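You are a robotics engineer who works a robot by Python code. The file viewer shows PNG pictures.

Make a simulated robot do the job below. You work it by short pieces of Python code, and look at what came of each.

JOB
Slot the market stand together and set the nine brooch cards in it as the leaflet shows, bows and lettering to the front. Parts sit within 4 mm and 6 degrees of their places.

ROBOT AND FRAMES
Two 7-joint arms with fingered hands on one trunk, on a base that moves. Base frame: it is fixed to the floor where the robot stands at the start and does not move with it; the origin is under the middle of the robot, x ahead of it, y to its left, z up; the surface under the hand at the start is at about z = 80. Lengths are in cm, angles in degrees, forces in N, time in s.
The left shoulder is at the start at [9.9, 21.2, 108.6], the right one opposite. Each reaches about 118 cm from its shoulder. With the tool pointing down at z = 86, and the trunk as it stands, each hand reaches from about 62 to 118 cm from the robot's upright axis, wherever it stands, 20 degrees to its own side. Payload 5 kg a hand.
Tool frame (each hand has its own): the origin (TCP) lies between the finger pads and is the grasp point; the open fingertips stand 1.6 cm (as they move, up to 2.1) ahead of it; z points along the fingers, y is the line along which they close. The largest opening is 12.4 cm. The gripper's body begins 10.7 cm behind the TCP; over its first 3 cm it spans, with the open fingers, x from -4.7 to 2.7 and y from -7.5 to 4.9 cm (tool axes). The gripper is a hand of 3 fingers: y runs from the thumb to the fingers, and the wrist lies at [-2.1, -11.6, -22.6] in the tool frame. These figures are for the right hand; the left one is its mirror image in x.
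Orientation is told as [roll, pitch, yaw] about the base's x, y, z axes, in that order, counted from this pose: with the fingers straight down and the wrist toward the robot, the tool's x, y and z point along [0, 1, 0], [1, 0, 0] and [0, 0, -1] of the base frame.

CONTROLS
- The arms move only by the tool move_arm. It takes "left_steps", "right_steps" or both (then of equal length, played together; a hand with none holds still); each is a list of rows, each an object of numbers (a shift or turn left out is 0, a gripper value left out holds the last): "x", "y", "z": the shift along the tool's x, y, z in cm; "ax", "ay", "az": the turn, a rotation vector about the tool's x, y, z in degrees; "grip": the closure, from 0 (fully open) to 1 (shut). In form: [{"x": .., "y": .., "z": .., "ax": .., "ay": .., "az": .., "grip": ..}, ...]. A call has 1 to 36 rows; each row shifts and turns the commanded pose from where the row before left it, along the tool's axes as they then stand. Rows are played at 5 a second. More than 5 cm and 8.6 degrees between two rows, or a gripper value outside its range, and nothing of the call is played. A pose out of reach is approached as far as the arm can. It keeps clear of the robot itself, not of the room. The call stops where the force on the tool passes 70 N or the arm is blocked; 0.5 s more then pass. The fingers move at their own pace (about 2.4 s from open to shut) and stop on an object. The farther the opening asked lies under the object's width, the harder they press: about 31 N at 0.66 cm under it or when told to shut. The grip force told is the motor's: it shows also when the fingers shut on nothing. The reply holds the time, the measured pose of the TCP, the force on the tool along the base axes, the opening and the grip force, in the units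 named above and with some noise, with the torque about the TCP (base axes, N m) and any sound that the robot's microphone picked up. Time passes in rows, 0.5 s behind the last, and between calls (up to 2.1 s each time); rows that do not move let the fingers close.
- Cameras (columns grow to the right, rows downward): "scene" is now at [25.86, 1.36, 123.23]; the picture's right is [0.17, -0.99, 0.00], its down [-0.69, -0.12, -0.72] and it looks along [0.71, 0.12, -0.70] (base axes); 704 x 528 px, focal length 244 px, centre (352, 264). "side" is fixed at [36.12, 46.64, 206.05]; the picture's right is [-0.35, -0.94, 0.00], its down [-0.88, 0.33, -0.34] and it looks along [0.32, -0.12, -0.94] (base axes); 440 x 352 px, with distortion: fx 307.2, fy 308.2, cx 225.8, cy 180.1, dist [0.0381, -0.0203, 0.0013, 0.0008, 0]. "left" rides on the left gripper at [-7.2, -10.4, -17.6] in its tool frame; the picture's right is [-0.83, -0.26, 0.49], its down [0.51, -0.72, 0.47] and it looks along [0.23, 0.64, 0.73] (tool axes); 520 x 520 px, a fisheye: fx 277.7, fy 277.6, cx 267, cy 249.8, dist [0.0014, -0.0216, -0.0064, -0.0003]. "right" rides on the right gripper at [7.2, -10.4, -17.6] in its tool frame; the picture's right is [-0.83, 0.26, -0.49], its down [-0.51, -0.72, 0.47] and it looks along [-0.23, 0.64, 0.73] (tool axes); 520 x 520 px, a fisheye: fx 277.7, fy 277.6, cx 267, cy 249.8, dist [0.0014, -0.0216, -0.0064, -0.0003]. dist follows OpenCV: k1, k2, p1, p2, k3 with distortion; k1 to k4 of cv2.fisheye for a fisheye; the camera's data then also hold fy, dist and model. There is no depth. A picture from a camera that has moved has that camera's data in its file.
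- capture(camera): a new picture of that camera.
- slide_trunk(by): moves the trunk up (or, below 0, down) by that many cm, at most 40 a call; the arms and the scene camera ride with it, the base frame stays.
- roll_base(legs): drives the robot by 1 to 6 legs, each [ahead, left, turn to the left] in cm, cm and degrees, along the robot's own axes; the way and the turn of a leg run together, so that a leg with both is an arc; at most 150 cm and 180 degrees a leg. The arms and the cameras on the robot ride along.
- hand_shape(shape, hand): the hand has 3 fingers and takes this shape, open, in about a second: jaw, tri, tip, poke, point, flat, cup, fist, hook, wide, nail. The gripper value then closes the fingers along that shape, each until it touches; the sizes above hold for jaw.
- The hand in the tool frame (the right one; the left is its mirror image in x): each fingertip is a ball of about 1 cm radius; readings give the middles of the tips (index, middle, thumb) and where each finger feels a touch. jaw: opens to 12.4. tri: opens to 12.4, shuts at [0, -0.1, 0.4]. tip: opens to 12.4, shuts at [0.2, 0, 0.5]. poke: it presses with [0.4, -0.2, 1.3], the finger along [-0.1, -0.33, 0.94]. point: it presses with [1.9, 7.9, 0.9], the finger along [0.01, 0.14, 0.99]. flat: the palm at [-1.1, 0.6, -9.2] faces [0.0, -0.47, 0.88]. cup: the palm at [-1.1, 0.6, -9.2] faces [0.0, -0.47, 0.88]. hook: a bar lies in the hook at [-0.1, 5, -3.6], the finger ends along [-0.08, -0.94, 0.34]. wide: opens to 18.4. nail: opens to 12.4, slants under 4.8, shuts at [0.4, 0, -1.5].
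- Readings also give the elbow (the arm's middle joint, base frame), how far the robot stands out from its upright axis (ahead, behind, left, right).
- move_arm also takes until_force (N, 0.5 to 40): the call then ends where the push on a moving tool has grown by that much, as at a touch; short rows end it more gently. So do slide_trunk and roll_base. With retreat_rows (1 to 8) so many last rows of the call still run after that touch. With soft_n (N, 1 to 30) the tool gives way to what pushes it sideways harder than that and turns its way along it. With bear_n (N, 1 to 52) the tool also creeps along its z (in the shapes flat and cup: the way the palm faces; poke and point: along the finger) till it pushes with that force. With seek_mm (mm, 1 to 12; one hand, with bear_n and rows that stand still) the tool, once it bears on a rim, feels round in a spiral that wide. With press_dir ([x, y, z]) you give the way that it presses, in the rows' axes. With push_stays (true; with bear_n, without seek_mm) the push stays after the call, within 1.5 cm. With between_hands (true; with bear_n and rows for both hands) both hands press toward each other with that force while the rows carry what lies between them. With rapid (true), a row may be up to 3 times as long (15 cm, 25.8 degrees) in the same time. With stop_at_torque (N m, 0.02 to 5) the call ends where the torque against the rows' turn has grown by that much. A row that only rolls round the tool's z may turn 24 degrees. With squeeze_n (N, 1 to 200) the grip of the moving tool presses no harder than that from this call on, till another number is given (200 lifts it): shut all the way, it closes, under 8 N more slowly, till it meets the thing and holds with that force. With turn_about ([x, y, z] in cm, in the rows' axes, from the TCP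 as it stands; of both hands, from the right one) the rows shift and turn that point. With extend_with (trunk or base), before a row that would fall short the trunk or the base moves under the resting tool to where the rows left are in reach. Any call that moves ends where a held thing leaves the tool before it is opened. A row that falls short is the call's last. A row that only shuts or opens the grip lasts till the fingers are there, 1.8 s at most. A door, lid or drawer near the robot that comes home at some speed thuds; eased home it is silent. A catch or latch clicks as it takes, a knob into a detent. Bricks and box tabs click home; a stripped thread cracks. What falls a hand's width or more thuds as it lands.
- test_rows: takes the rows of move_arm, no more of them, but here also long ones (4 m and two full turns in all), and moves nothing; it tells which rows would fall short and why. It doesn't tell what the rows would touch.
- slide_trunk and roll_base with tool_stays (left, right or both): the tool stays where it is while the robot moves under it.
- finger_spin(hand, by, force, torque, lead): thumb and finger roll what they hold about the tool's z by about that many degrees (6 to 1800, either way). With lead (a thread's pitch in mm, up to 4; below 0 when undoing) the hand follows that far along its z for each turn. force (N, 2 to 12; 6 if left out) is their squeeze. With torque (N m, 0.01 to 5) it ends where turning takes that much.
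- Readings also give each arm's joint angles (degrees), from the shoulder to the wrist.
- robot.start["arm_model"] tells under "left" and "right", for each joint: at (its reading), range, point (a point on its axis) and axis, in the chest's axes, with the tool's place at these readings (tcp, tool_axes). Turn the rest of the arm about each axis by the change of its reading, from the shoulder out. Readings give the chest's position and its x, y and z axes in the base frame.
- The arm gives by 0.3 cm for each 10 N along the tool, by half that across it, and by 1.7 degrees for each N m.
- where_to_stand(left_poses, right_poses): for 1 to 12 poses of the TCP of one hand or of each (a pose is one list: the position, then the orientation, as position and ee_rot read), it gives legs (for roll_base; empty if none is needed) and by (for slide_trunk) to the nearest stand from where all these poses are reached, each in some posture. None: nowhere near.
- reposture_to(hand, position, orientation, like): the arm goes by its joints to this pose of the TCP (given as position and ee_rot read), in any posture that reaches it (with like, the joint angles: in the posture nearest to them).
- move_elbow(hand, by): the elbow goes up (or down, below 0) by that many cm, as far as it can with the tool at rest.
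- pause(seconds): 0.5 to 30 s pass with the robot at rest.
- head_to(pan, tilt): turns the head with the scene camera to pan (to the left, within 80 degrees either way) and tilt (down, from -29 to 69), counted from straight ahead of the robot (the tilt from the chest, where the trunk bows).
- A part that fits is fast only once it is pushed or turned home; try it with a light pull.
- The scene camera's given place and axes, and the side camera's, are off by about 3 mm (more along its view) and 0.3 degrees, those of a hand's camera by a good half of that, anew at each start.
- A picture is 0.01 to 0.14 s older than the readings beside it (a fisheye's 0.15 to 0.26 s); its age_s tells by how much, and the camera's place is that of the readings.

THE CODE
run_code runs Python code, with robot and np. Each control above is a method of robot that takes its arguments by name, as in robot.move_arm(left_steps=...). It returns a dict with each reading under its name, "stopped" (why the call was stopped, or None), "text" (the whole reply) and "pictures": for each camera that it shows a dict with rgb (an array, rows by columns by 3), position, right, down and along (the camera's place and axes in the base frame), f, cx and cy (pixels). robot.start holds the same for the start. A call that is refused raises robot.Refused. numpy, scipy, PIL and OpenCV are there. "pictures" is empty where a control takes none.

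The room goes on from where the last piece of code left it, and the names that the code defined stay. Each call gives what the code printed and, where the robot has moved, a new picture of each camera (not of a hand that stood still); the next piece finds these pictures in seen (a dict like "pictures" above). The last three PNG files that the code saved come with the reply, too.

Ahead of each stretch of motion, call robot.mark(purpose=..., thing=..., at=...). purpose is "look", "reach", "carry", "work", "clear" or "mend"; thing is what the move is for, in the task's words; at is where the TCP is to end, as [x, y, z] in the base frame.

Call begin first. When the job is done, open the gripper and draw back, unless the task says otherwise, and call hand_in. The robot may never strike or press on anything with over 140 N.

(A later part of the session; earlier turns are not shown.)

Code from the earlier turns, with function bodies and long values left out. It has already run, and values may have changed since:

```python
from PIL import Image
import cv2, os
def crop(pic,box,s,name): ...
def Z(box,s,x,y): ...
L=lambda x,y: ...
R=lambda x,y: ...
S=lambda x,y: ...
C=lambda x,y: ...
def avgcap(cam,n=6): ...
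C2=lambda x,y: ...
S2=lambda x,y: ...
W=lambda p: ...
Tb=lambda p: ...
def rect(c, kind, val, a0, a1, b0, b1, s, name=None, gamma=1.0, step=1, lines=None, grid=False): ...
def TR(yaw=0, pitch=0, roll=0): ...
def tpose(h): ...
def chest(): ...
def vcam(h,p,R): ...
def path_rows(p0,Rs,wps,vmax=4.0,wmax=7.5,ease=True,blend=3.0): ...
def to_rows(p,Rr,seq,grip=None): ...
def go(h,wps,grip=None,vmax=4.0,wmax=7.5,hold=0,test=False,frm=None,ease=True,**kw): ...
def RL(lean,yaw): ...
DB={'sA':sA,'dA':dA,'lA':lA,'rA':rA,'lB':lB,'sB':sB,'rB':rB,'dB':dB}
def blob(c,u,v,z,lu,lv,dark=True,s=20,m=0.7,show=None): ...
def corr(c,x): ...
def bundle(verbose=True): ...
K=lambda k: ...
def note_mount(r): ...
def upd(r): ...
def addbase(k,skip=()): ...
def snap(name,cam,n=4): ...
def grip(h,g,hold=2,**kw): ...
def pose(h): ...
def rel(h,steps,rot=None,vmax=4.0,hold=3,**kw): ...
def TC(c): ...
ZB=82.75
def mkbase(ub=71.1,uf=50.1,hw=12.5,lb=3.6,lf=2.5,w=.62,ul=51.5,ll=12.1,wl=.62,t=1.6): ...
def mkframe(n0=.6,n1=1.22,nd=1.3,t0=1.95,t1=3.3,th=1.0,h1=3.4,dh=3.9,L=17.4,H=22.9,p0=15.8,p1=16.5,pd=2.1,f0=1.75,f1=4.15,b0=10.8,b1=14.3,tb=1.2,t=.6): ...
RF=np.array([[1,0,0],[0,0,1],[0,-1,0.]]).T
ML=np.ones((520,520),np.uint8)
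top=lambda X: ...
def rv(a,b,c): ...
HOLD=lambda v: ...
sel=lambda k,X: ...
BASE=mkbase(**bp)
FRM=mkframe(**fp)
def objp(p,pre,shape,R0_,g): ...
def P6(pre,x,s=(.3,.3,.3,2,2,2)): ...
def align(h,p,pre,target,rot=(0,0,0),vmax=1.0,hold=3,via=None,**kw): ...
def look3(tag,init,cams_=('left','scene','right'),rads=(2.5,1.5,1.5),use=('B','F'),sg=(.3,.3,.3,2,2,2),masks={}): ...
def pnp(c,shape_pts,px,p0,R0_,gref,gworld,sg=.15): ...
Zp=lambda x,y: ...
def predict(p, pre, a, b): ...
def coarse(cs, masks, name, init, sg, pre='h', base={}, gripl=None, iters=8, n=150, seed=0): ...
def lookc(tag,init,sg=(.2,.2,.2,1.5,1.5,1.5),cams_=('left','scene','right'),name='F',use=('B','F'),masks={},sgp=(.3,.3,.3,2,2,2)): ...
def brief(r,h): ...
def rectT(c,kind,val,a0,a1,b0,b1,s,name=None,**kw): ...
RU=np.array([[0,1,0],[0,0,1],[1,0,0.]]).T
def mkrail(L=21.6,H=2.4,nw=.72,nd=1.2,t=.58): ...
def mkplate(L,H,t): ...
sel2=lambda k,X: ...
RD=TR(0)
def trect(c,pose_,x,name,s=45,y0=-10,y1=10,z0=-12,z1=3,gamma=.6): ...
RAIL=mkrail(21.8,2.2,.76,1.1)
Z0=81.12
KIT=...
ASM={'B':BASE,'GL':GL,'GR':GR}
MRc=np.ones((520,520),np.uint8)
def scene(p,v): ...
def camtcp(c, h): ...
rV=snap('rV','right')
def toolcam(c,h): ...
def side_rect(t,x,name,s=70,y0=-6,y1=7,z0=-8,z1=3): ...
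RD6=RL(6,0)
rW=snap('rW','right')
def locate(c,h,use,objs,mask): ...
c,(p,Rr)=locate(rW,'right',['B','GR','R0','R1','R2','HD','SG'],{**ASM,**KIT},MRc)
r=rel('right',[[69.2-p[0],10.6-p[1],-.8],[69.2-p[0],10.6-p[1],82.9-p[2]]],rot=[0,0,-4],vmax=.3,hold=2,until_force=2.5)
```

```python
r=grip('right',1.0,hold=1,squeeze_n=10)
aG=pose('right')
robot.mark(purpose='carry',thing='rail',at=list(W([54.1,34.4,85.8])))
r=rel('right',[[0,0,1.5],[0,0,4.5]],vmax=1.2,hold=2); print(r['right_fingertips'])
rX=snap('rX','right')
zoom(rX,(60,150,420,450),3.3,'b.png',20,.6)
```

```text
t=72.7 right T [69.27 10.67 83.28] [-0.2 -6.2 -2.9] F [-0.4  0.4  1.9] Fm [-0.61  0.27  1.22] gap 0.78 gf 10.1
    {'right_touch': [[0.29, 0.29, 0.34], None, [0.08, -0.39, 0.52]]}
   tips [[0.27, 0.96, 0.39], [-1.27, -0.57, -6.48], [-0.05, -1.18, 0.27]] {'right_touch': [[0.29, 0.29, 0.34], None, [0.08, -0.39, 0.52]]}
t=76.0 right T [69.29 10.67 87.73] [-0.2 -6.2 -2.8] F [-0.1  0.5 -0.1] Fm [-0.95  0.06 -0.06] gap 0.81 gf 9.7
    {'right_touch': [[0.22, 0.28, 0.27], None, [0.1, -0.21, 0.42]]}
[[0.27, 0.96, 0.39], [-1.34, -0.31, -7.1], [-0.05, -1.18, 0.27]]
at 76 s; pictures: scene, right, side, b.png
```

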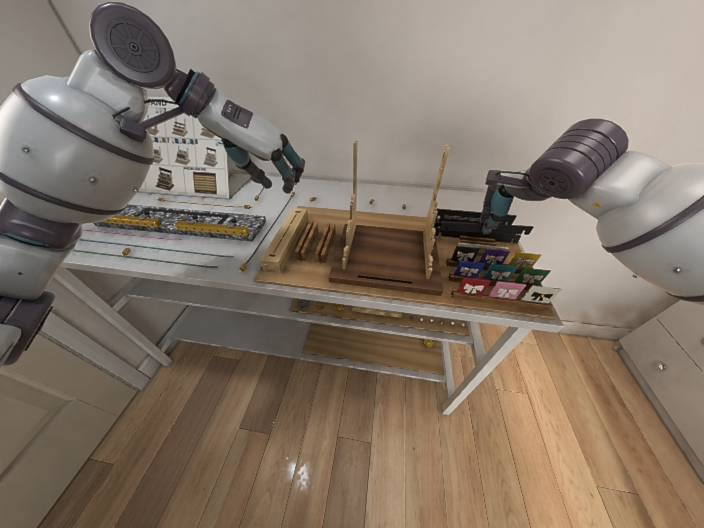

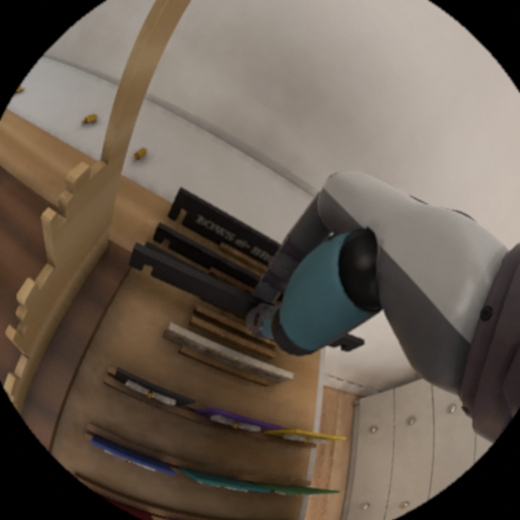

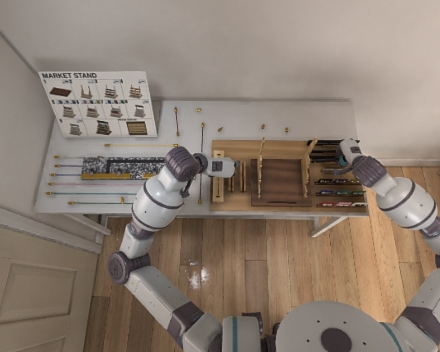

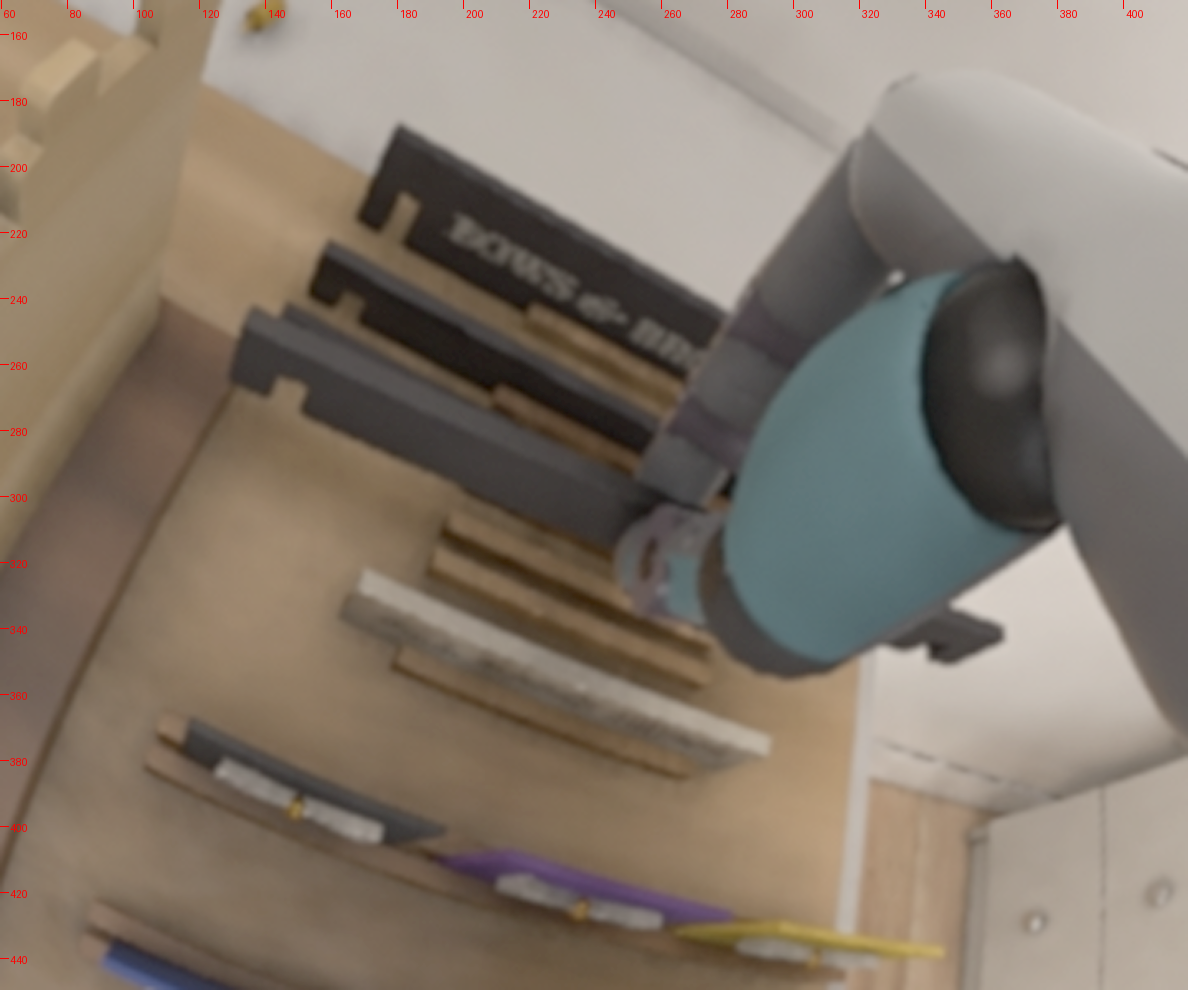

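```python
RH=pose('right')[1]
r=go('right',[([68,10.8,90.3],RH),([56,12.3,90.6],RH),([54.3,18,90.5],RH),([54.25,32.5,90.2],RH),([54.25,34.33,88.9],RH)],vmax=3.0,hold=3); print(r['right_fingertips'])
GRL=[0,0,0]
def scene(p,v): return {**ASM,'F':objp(p,'h',RAIL,RU,[0,0,0])}
pp=dict(hu=69.2,hv=10.73,hz=Z0,ha=0,hb=0,hc=0); ini=predict(pp,'h',aG,pose('right')); print(np.round(ini,2))
MRt=np.ones((520,520),np.uint8)
cv2.fillPoly(MRt,[np.array([[520,235],[470,225],[350,165],[318,178],[282,230],[262,265],[250,292],[243,315],[246,335],[270,346],[300,358],[330,347],[385,320],[455,400],[470,450],[520,450]])],0)
MS=np.ones((528,704),np.uint8)
def lookc(tag,init,sg=(.2,.2,.2,1.5,1.5,1.5),cams_=('left','scene','right'),name='F',use=('B','GL','GR','F'),masks={},sgp=(.3,.3,.3,2,2,2),verbose=True,cc=None,wts={}):
    views={}
    for cm in cams_:
        c=snap(cm[0]+tag,cm); views[cm]=dict(c=TC(c),mask=masks.get(cm,{'left':ML,'right':MRt,'scene':MS}[cm]),use=[u for u in use if u!=name],sel=sel2,rs=.6 if cm=='scene' else 1,w=wts.get(cm,.7 if cm=='scene' else 1))
    _,cs=solve(views,P6('h',init),scene,rads=(3,2),verbose=False)
    hc=cc or list(cams_)
    ini=coarse([cs[k] for k in hc],[views[k]['mask'] for k in hc],name,init,sg); print('coarse',ini.round(2))
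    for cm in cams_: views[cm]['use']=list(use)
    return solve(views,P6('h',ini,sgp),scene,rads=(3,2,1.5),verbose=verbose)
pp,cams=lookc('Y',ini,sg=(.4,.15,.2,1.5,6,3),sgp=(.3,.3,.3,2,5,2))
def show(pp,cams,names,boxes,gamma=.6):
    o=scene(pp,'')
    for cm,(box,s) in boxes.items(): draw(cams[cm],[o[k] for k in names],box,s,cm[0]+'.png',{'left':ML,'right':MRt,'scene':None}[cm],gamma,list(o.values()))
show(pp,cams,['GL','F','GR'],{'right':((60,170,420,420),3.3),'left':((230,100,400,260),6),'scene':((325,215,455,300),8)})
```

```text
t=79.7 right T [54.16 34.67 89.02] [-0.2 -6.2 -3. ] F [-0.1 -1.4  0.7] Fm [ 0.27  0.62 -0.27] gap 0.67 gf 9.7
    {'right_touch': [[0.17, 0.35, 0.48], None, [0.07, -0.32, 0.4]]}
[[0.27, 0.96, 0.39], [-1.34, -0.31, -7.1], [0.0, -1.09, 0.31]]
[ 5.409e+01  3.474e+01  8.687e+01  1.000e-02 -8.000e-02 -1.000e-02]
coarse [54.39 34.66 86.84  0.87 -2.71  5.15]
hu=54.28(0.02) hv=34.63(0.02) hz=86.94(0.03) ha=0.20(0.17) hb=-0.65(0.36) hc=4.67(0.10)
   left [ 0.06  0.01  0.06  0.12  0.07 -0.09]
   scene [-0.13  0.09  0.09 -0.07  0.01 -0.01]
   right [ 0.01  0.07  0.   -0.09 -0.16 -0.05]
   {'left:B': '355/0.23', 'left:GL': '208/0.24', 'left:GR': '373/0.37', 'left:F': '226/0.24', 'scene:B': '377/0.21', 'scene:GL': '297/0.21', 'scene:GR': '140/0.24', 'scene:F': '222/0.16', 'right:B': '334/0.13', 'right:GL': '413/0.37', 'right:GR': '154/0.25', 'right:F': '148/0.13'}
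at 80 s; pictures: scene, right, side, r.png, l.png, s.png
```

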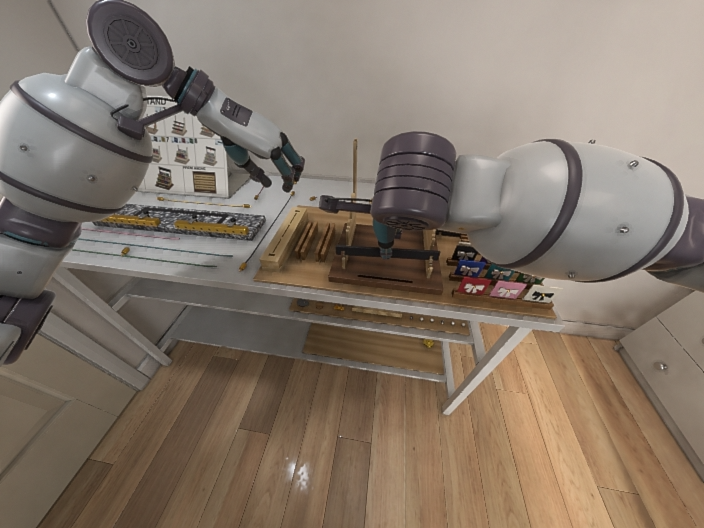

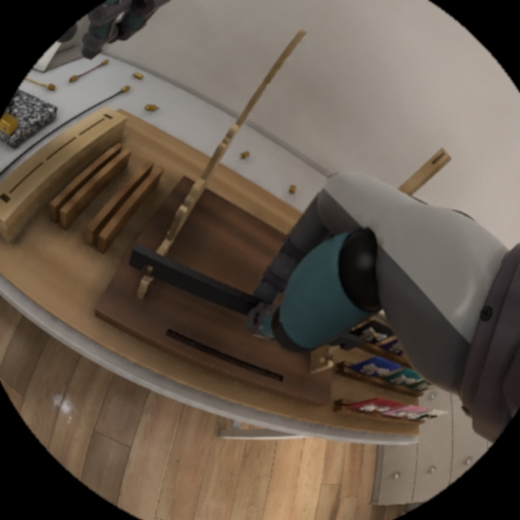

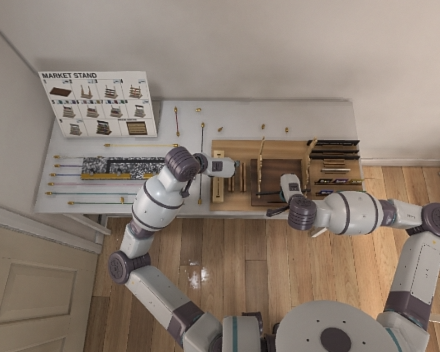

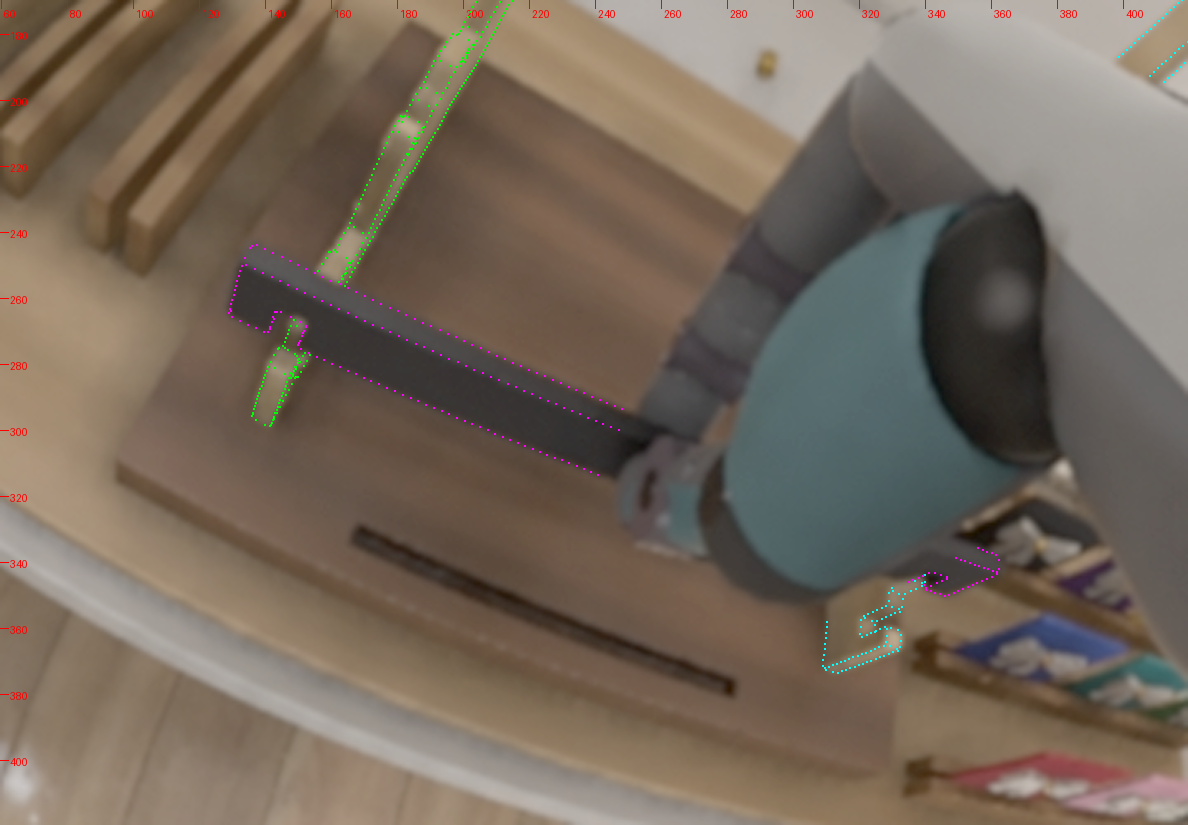

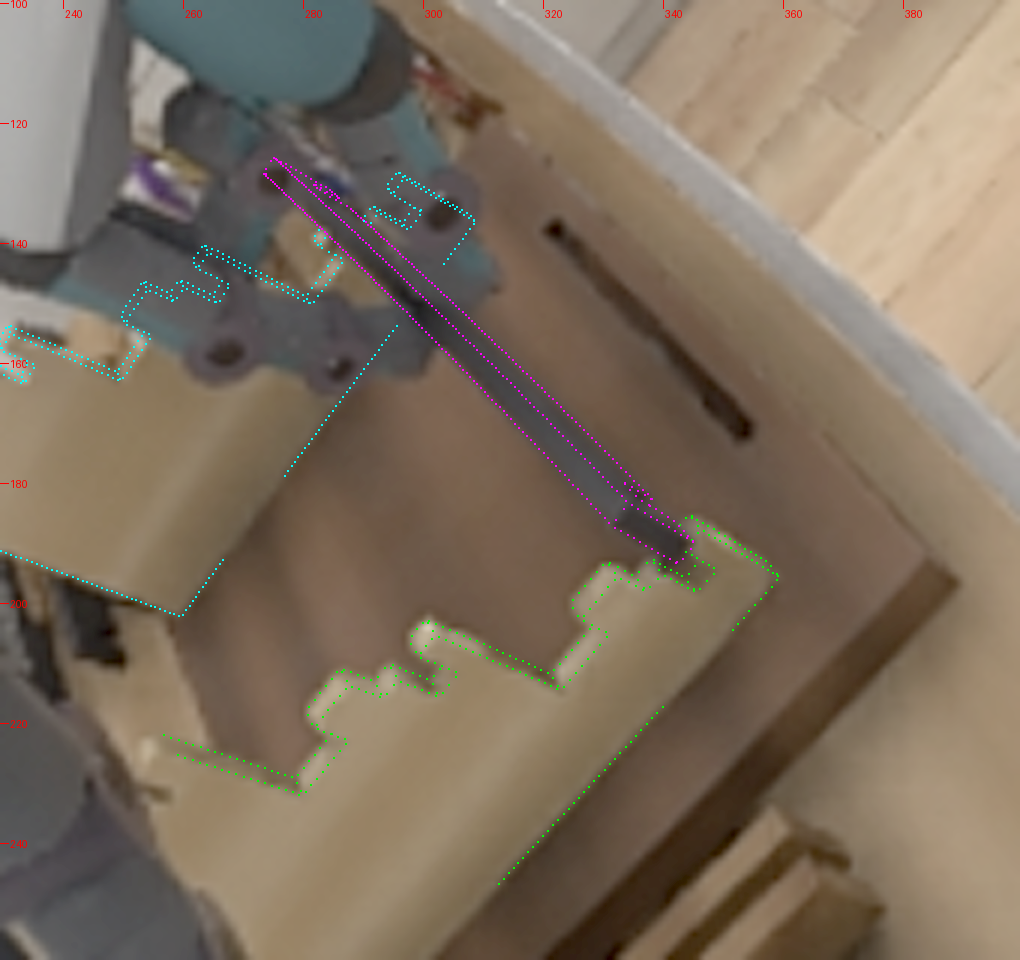

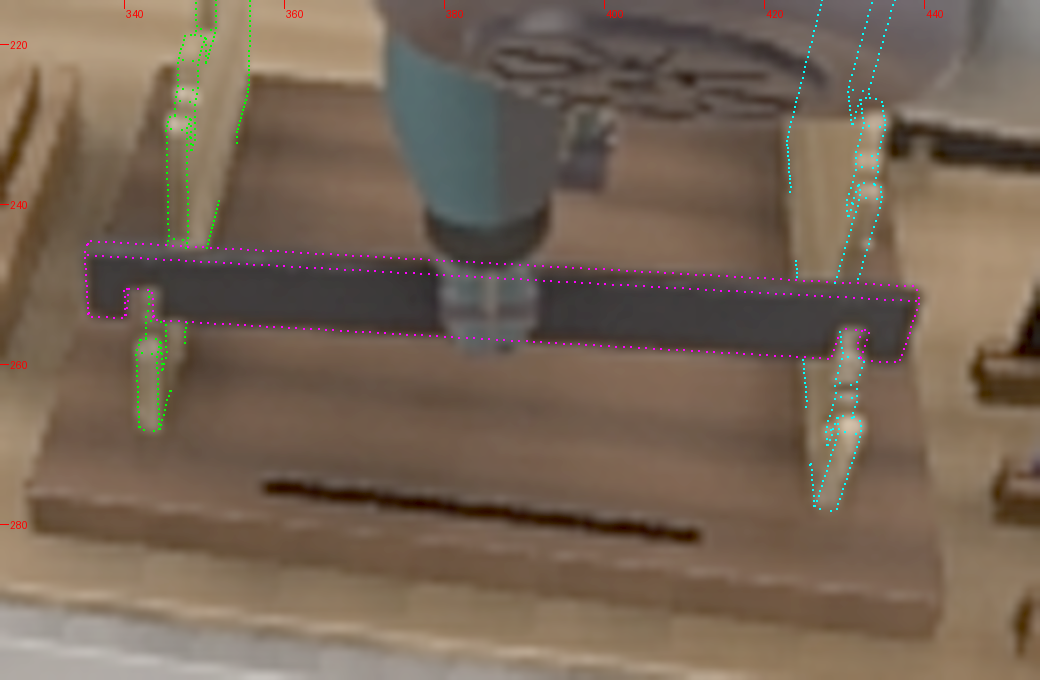

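```python
r=align('right',pp,'h',[54.125,34.39,86.0],vmax=.5); print(r['right_fingertips'])
pp,cams=lookc('Z',[54.125,34.39,86.0,0,0,0],sg=(.2,.1,.15,1,3,1.5),sgp=(.3,.3,.3,2,5,2))
```

```text
t=81.2 right T [54.25 34.33 87.97] [-0.2 -5.7 -7.8] F [-0.1 -0.7 -0.6] Fm [-0.09 -0.   -0.17] gap 0.67 gf 10.1
    {'right_touch': [[0.2, 0.32, 0.4], None, [0.1, -0.32, 0.44]]}
[[0.27, 0.96, 0.39], [-1.34, -0.31, -7.1], [0.0, -1.09, 0.31]]
coarse [54.21 34.32 85.94 -0.22 -0.91 -0.26]
hu=54.18(0.02) hv=34.36(0.01) hz=85.96(0.03) ha=0.27(0.17) hb=-0.43(0.43) hc=-0.29(0.10)
   left [-0.    0.    0.11  0.16  0.07 -0.09]
   scene [-0.11  0.1   0.09 -0.08  0.01 -0.02]
   right [-0.1   0.12 -0.03 -0.13 -0.11 -0.15]
   {'left:B': '345/0.14', 'left:GL': '197/0.23', 'left:GR': '364/0.37', 'left:F': '234/0.27', 'scene:B': '353/0.22', 'scene:GL': '301/0.19', 'scene:GR': '200/0.24', 'scene:F': '230/0.16', 'right:B': '323/0.13', 'right:GL': '464/0.37', 'right:GR': '158/0.25', 'right:F': '150/0.14'}
at 81 s; pictures: scene, right, side
```

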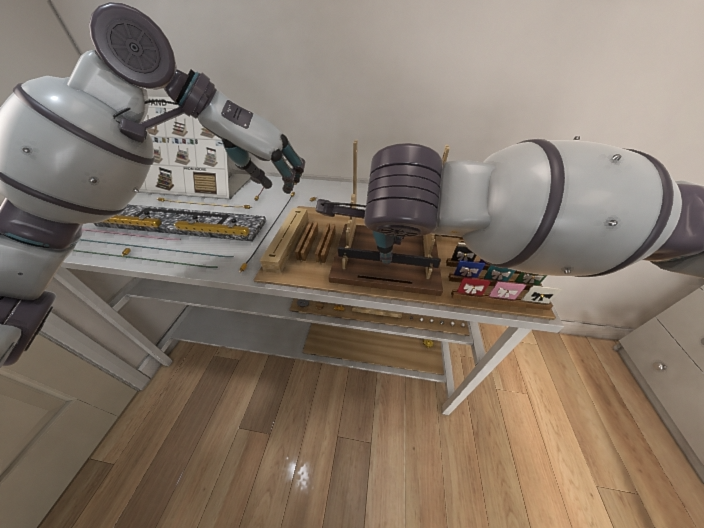

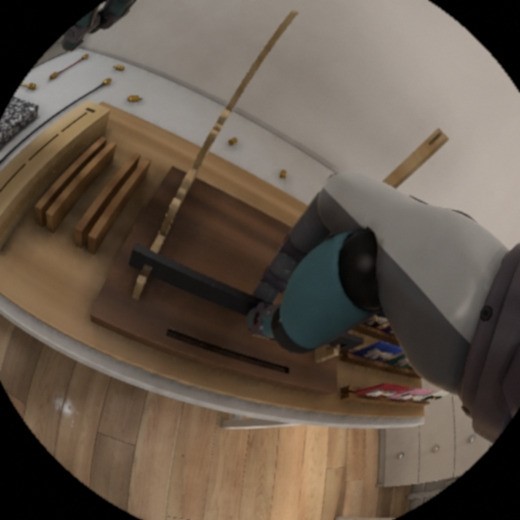

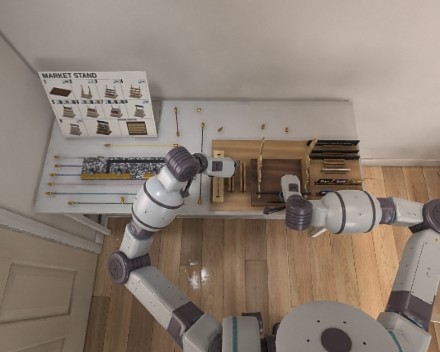

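```python
robot.mark(purpose='work',thing='rail into the bottom notches',at=list(W([54.2,34.35,85.5])))
a=pose('right')
r=align('right',pp,'h',[54.125,34.39,83.15],via=[0,0,2.7],vmax=.25,until_force=2.5,hold=2)
ini=predict(pp,'h',a,pose('right')); print(np.round(ini,2),r['right_fingertips'])
pp,cams=lookc('Z2',ini,sg=(.15,.1,.15,1.5,3,1),sgp=(.3,.3,.3,2,5,2))
show(pp,cams,['GL','F','GR'],{'right':((100,210,220,330),7),'scene':((325,215,455,300),8)})
```

```text
t=83.3 right T [54.18 34.26 86.83] [-0.9 -5.3 -7.7] F [0.8 0.4 0.7] gap 0.48 gf 10.1 STOP stopped in row 8 (right hand): the force on the tool changed by as much as was asked; the commanded pose now l
    {'right_touch': [[0.32, 0.32, 0.35], None, [0.18, -0.26, 0.4]]}
[ 5.410e+01  3.427e+01  8.482e+01 -3.100e-01 -1.000e-02 -2.900e-01] [[0.31, 1.04, 0.5], [-1.34, -0.31, -7.1], [0.09, -1.13, 0.24]]
coarse [54.15 34.39 84.74  0.43  3.83 -2.01]
hu=54.23(0.03) hv=34.45(0.02) hz=84.75(0.04) ha=0.15(0.24) hb=2.69(0.57) hc=-1.97(0.16)
   left [ 0.22  0.07 -0.04 -0.07  0.37  0.01]
   scene [-0.15  0.13  0.08 -0.09 -0.03  0.02]
   right [ 0.13  0.21  0.03 -0.   -0.   -0.12]
   {'left:B': '352/0.35', 'left:GL': '185/0.40', 'left:GR': '337/0.40', 'left:F': '232/0.26', 'scene:B': '348/0.24', 'scene:GL': '176/0.40', 'scene:GR': '245/0.37', 'scene:F': '195/0.16', 'right:B': '281/0.16', 'right:GL': '171/0.60', 'right:GR': '81/0.72', 'right:F': '147/0.34'}
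at 83 s; pictures: scene, right, side, r.png, s.png
```

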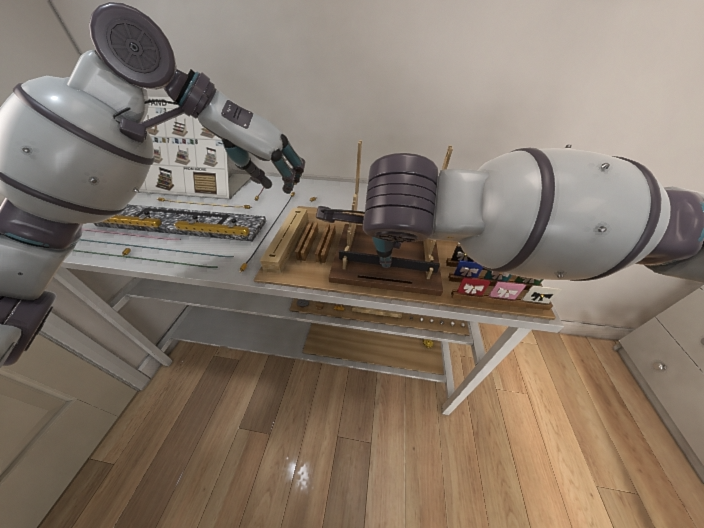

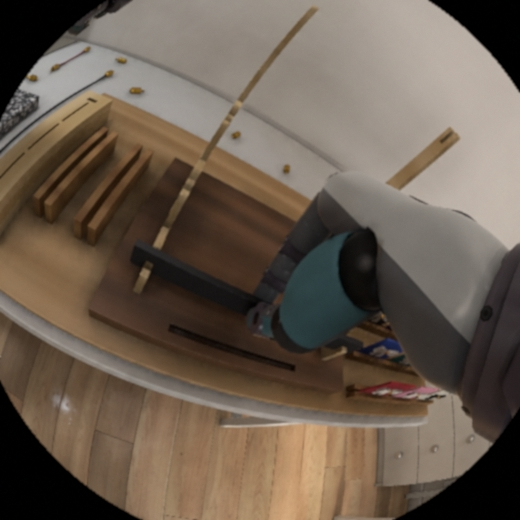

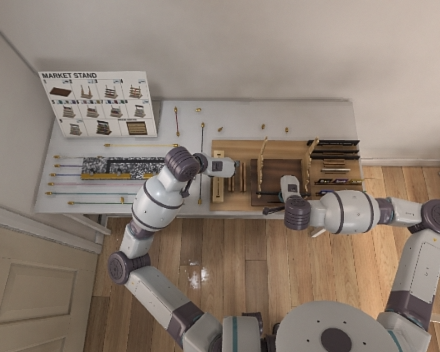

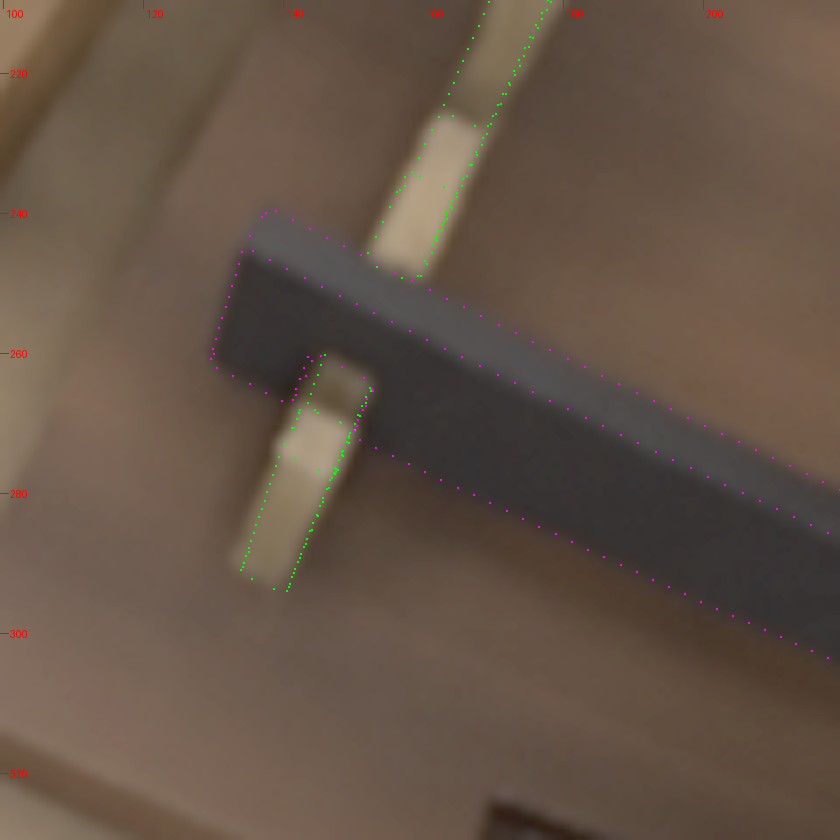

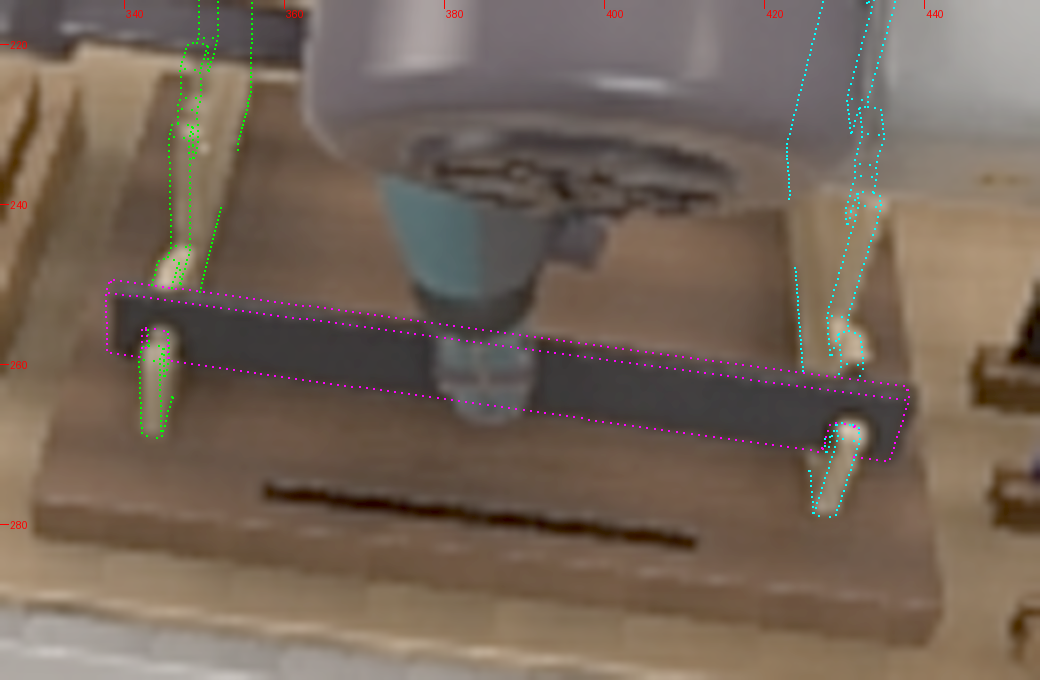

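```python
def frames(p):
    o={}
    for k,v in(('GL',43.89),('GR',24.89)):
        Q=rv(p.get(k+'a',0),0,0); c=np.array([53.14+p.get(k+'u',0),v+p.get(k+'v',0),ZB-.7]); o[k]=(FRM,c+Q@[0,0,.7],Q@RF)
    return o
FP={'GLa':(0,2.5),'GRa':(0,2.5),'GLu':(0,.04),'GRu':(0,.04)}
FIX={'B':BASE}
HELD=[RAIL,RU,[0,0,0]]
def scene(p,v):
    o={**FIX,**frames(p)}
    if 'hu' in p: o['F']=objp(p,'h',*HELD)
    return o
def lookc(tag,init,sg=(.2,.2,.2,1.5,1.5,1.5),cams_=('left','scene','right'),name='F',use=('B','GL','GR','F'),masks={},sgp=(.3,.3,.3,2,5,2),verbose=1,cc=None,wts={},fp_=None,resnap=True):
    views={}; fp_=fp_ or FP
    for cm in cams_:
        c=snap(cm[0]+tag,cm) if resnap else DB[cm[0]+tag]
        views[cm]=dict(c=TC(c),mask=masks.get(cm,{'left':ML,'right':MRt,'scene':MS}[cm]),use=[u for u in use if u!=name],sel=sel2,rs=.7 if cm=='scene' else 1,w=wts.get(cm,.7 if cm=='scene' else 1))
    hp=P6('h',init) if init is not None else {}
    p1,cs=solve(views,{**hp,**fp_},scene,rads=(5,3,2),verbose=False)
    if init is None: 
        print({k:round(v,2) for k,v in p1.items()}); return p1,cs
    hc=cc or list(cams_); base={k:p1[k] for k in fp_}
    ini=coarse([cs[k] for k in hc],[views[k]['mask'] for k in hc],name,init,sg,base=base)
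    for cm in cams_: views[cm]['use']=list(use)
    p2,cs=solve(views,{**P6('h',ini,sgp),**{k:(p1[k] if k[-1]=='a' else fp_[k][0],fp_[k][1]) for k in fp_}},scene,rads=(3,2,1.5),verbose=verbose>1)
    print('coarse',ini.round(2),' fit',{k:float(round(v,2)) for k,v in p2.items()})
    return p2,cs
pp,cams=lookc('Z2',[54.2,34.3,84.75,0,2,-2],sg=(.15,.1,.15,1.5,3,1),resnap=False,verbose=2,fp_={**FP,'GLa':(2.5,2),'GRa':(2.5,2)})
show(pp,cams,['GL','F','GR'],{'right':((60,0,420,400),2.5),'left':((230,100,400,260),6),'scene':((325,130,465,300),6)})
```

```text
hu=54.19(0.02) hv=34.27(0.02) hz=84.78(0.03) ha=-0.25(0.18) hb=2.15(0.54) hc=-2.27(0.12) GLa=2.60(0.06) GRa=1.72(0.07) GLu=-0.01(0.02) GRu=0.03(0.02)
   left [ 0.04 -0.04  0.05  0.16  0.05 -0.02]
   scene [-0.13  0.1   0.04 -0.04 -0.03 -0.06]
   right [ 0.09 -0.01 -0.09  0.09 -0.2  -0.04]
   {'left:B': '350/0.13', 'left:GL': '195/0.25', 'left:GR': '354/0.37', 'left:F': '226/0.24', 'scene:B': '360/0.20', 'scene:GL': '350/0.21', 'scene:GR': '271/0.20', 'scene:F': '210/0.18', 'right:B': '308/0.14', 'right:GL': '492/0.25', 'right:GR': '162/0.25', 'right:F': '150/0.25'}
coarse [54.18 34.23 84.65  0.22  2.98 -2.01]  fit {'hu': 54.19, 'hv': 34.27, 'hz': 84.78, 'ha': -0.25, 'hb': 2.15, 'hc': -2.27, 'GLa': 2.6, 'GRa': 1.72, 'GLu': -0.01, 'GRu': 0.03}
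at 83 s; pictures: r.png, l.png, s.png
```

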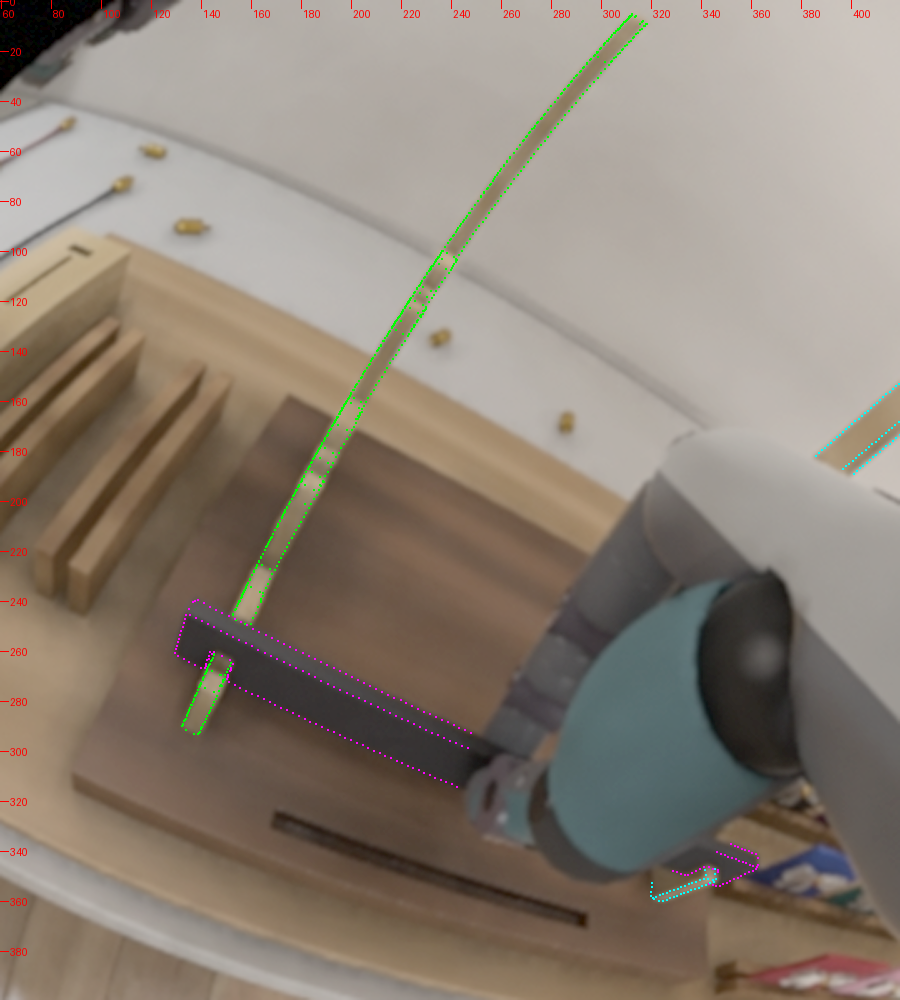

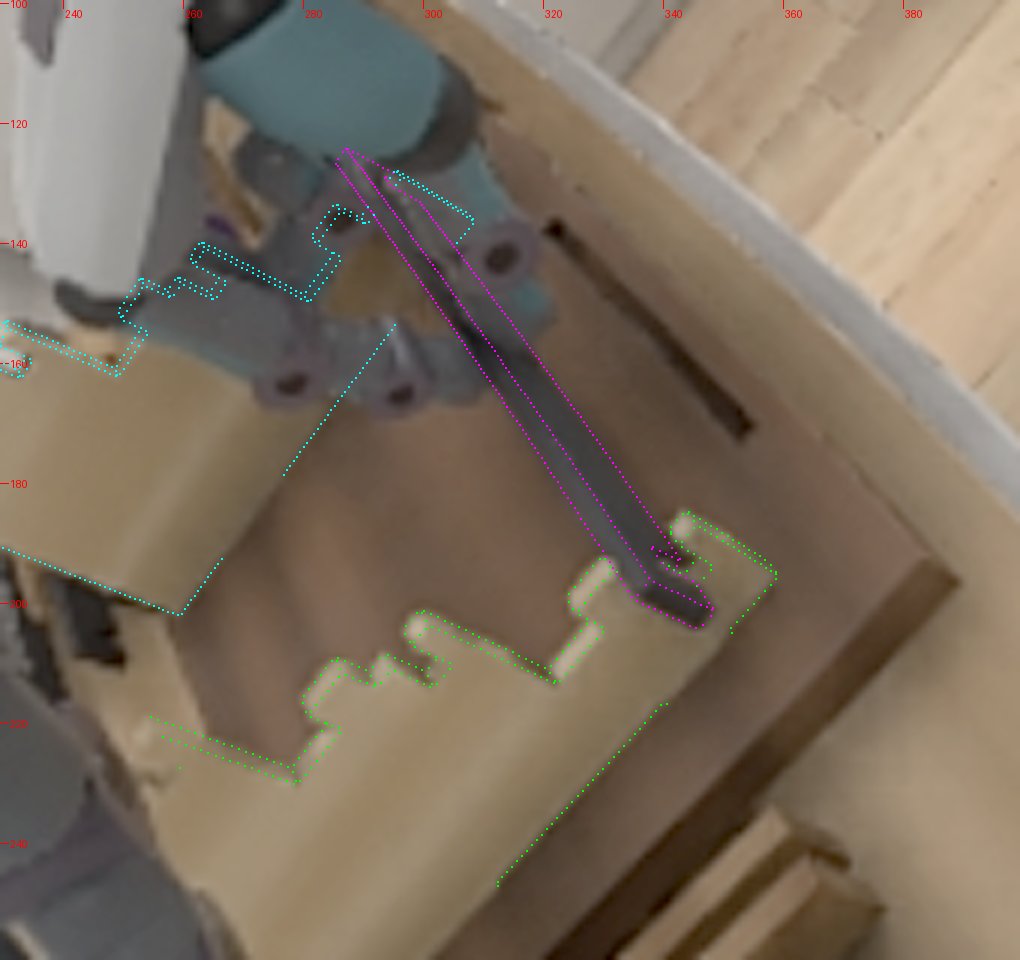

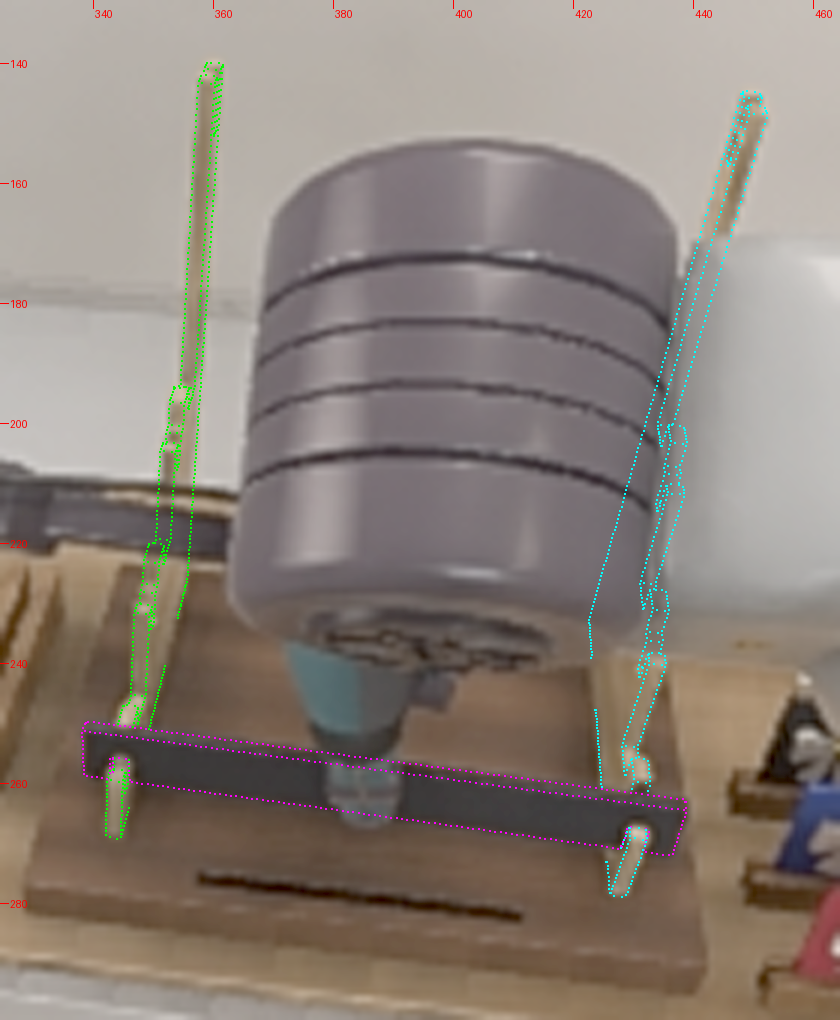

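```python
a=pose('right')
r=align('right',pp,'h',[54.125,34.40,84.85],rot=(pp['ha'],0,0),vmax=.25,hold=2)
ini=predict(pp,'h',a,pose('right'))
pp,cams=lookc('Z3',ini,sg=(.15,.1,.15,1,2,1.5))
```

```text
t=84.3 right T [54.09 34.36 86.84] [-0.4 -7.  -5.3] F [ 0.1 -0.7 -0.3] Fm [-0.07 -0.12 -0.23] gap 0.48 gf 10.0
    {'right_touch': [[0.27, 0.38, 0.4], None, [0.22, -0.31, 0.47]]}
coarse [54.15 34.37 84.65  0.35 -0.    0.66]  fit {'hu': 54.1, 'hv': 34.41, 'hz': 84.77, 'ha': 0.06, 'hb': 0.1, 'hc': 0.45, 'GLa': 0.25, 'GRa': 0.1, 'GLu': -0.01, 'GRu': 0.03}
at 84 s; pictures: scene, side
```

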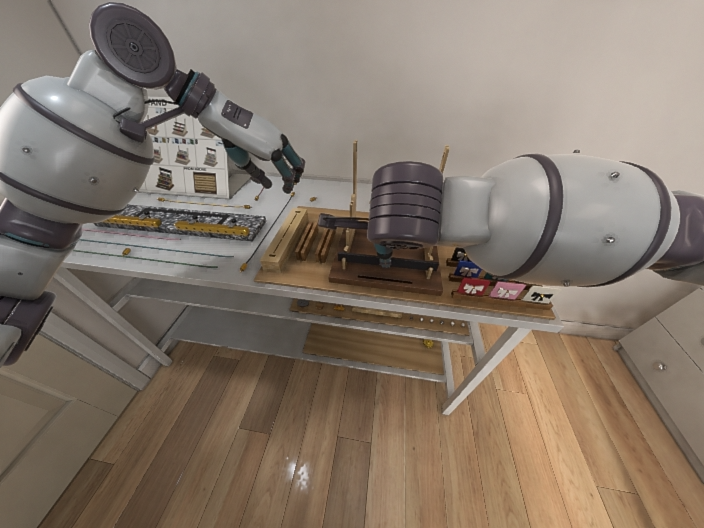

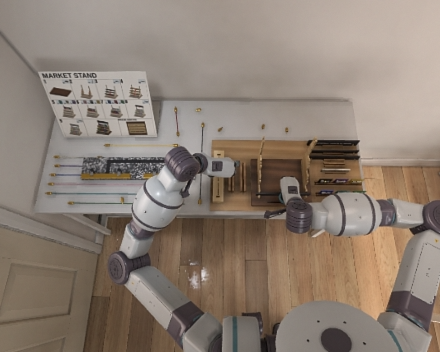

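```python
a=pose('right')
r=align('right',pp,'h',[54.135,34.40,83.15],rot=(0,0,.1),via=[0,0,1.6],vmax=.2,until_force=2.5,hold=2)
ini=predict(pp,'h',a,pose('right')); print(np.round(ini,2),r['right_fingertips'])
pp,cams=lookc('Z4',ini,sg=(.15,.1,.15,1.5,3,1))
```

```text
t=86.8 right T [54.05 34.3  85.55] [-0.4 -7.  -5.3] F [-0.2  1.5  0.6] gap 0.47 gf 9.6 STOP stopped in row 10 (right hand): the force on the tool changed by as much as was asked; the commanded pose now 
    {'right_touch': [[0.37, 0.22, 0.44], None, [0.22, -0.29, 0.43]]}
[5.406e+01 3.435e+01 8.348e+01 3.000e-02 1.100e-01 5.000e-01] [[0.31, 1.04, 0.5], [-1.34, -0.31, -7.1], [0.09, -1.13, 0.24]]
coarse [54.2  34.32 83.44  0.51  0.5   0.19]  fit {'hu': 54.11, 'hv': 34.37, 'hz': 83.55, 'ha': -0.28, 'hb': 1.09, 'hc': -0.29, 'GLa': 0.09, 'GRa': 1.54, 'GLu': -0.03, 'GRu': 0.06}
at 87 s; pictures: scene, right, side
```

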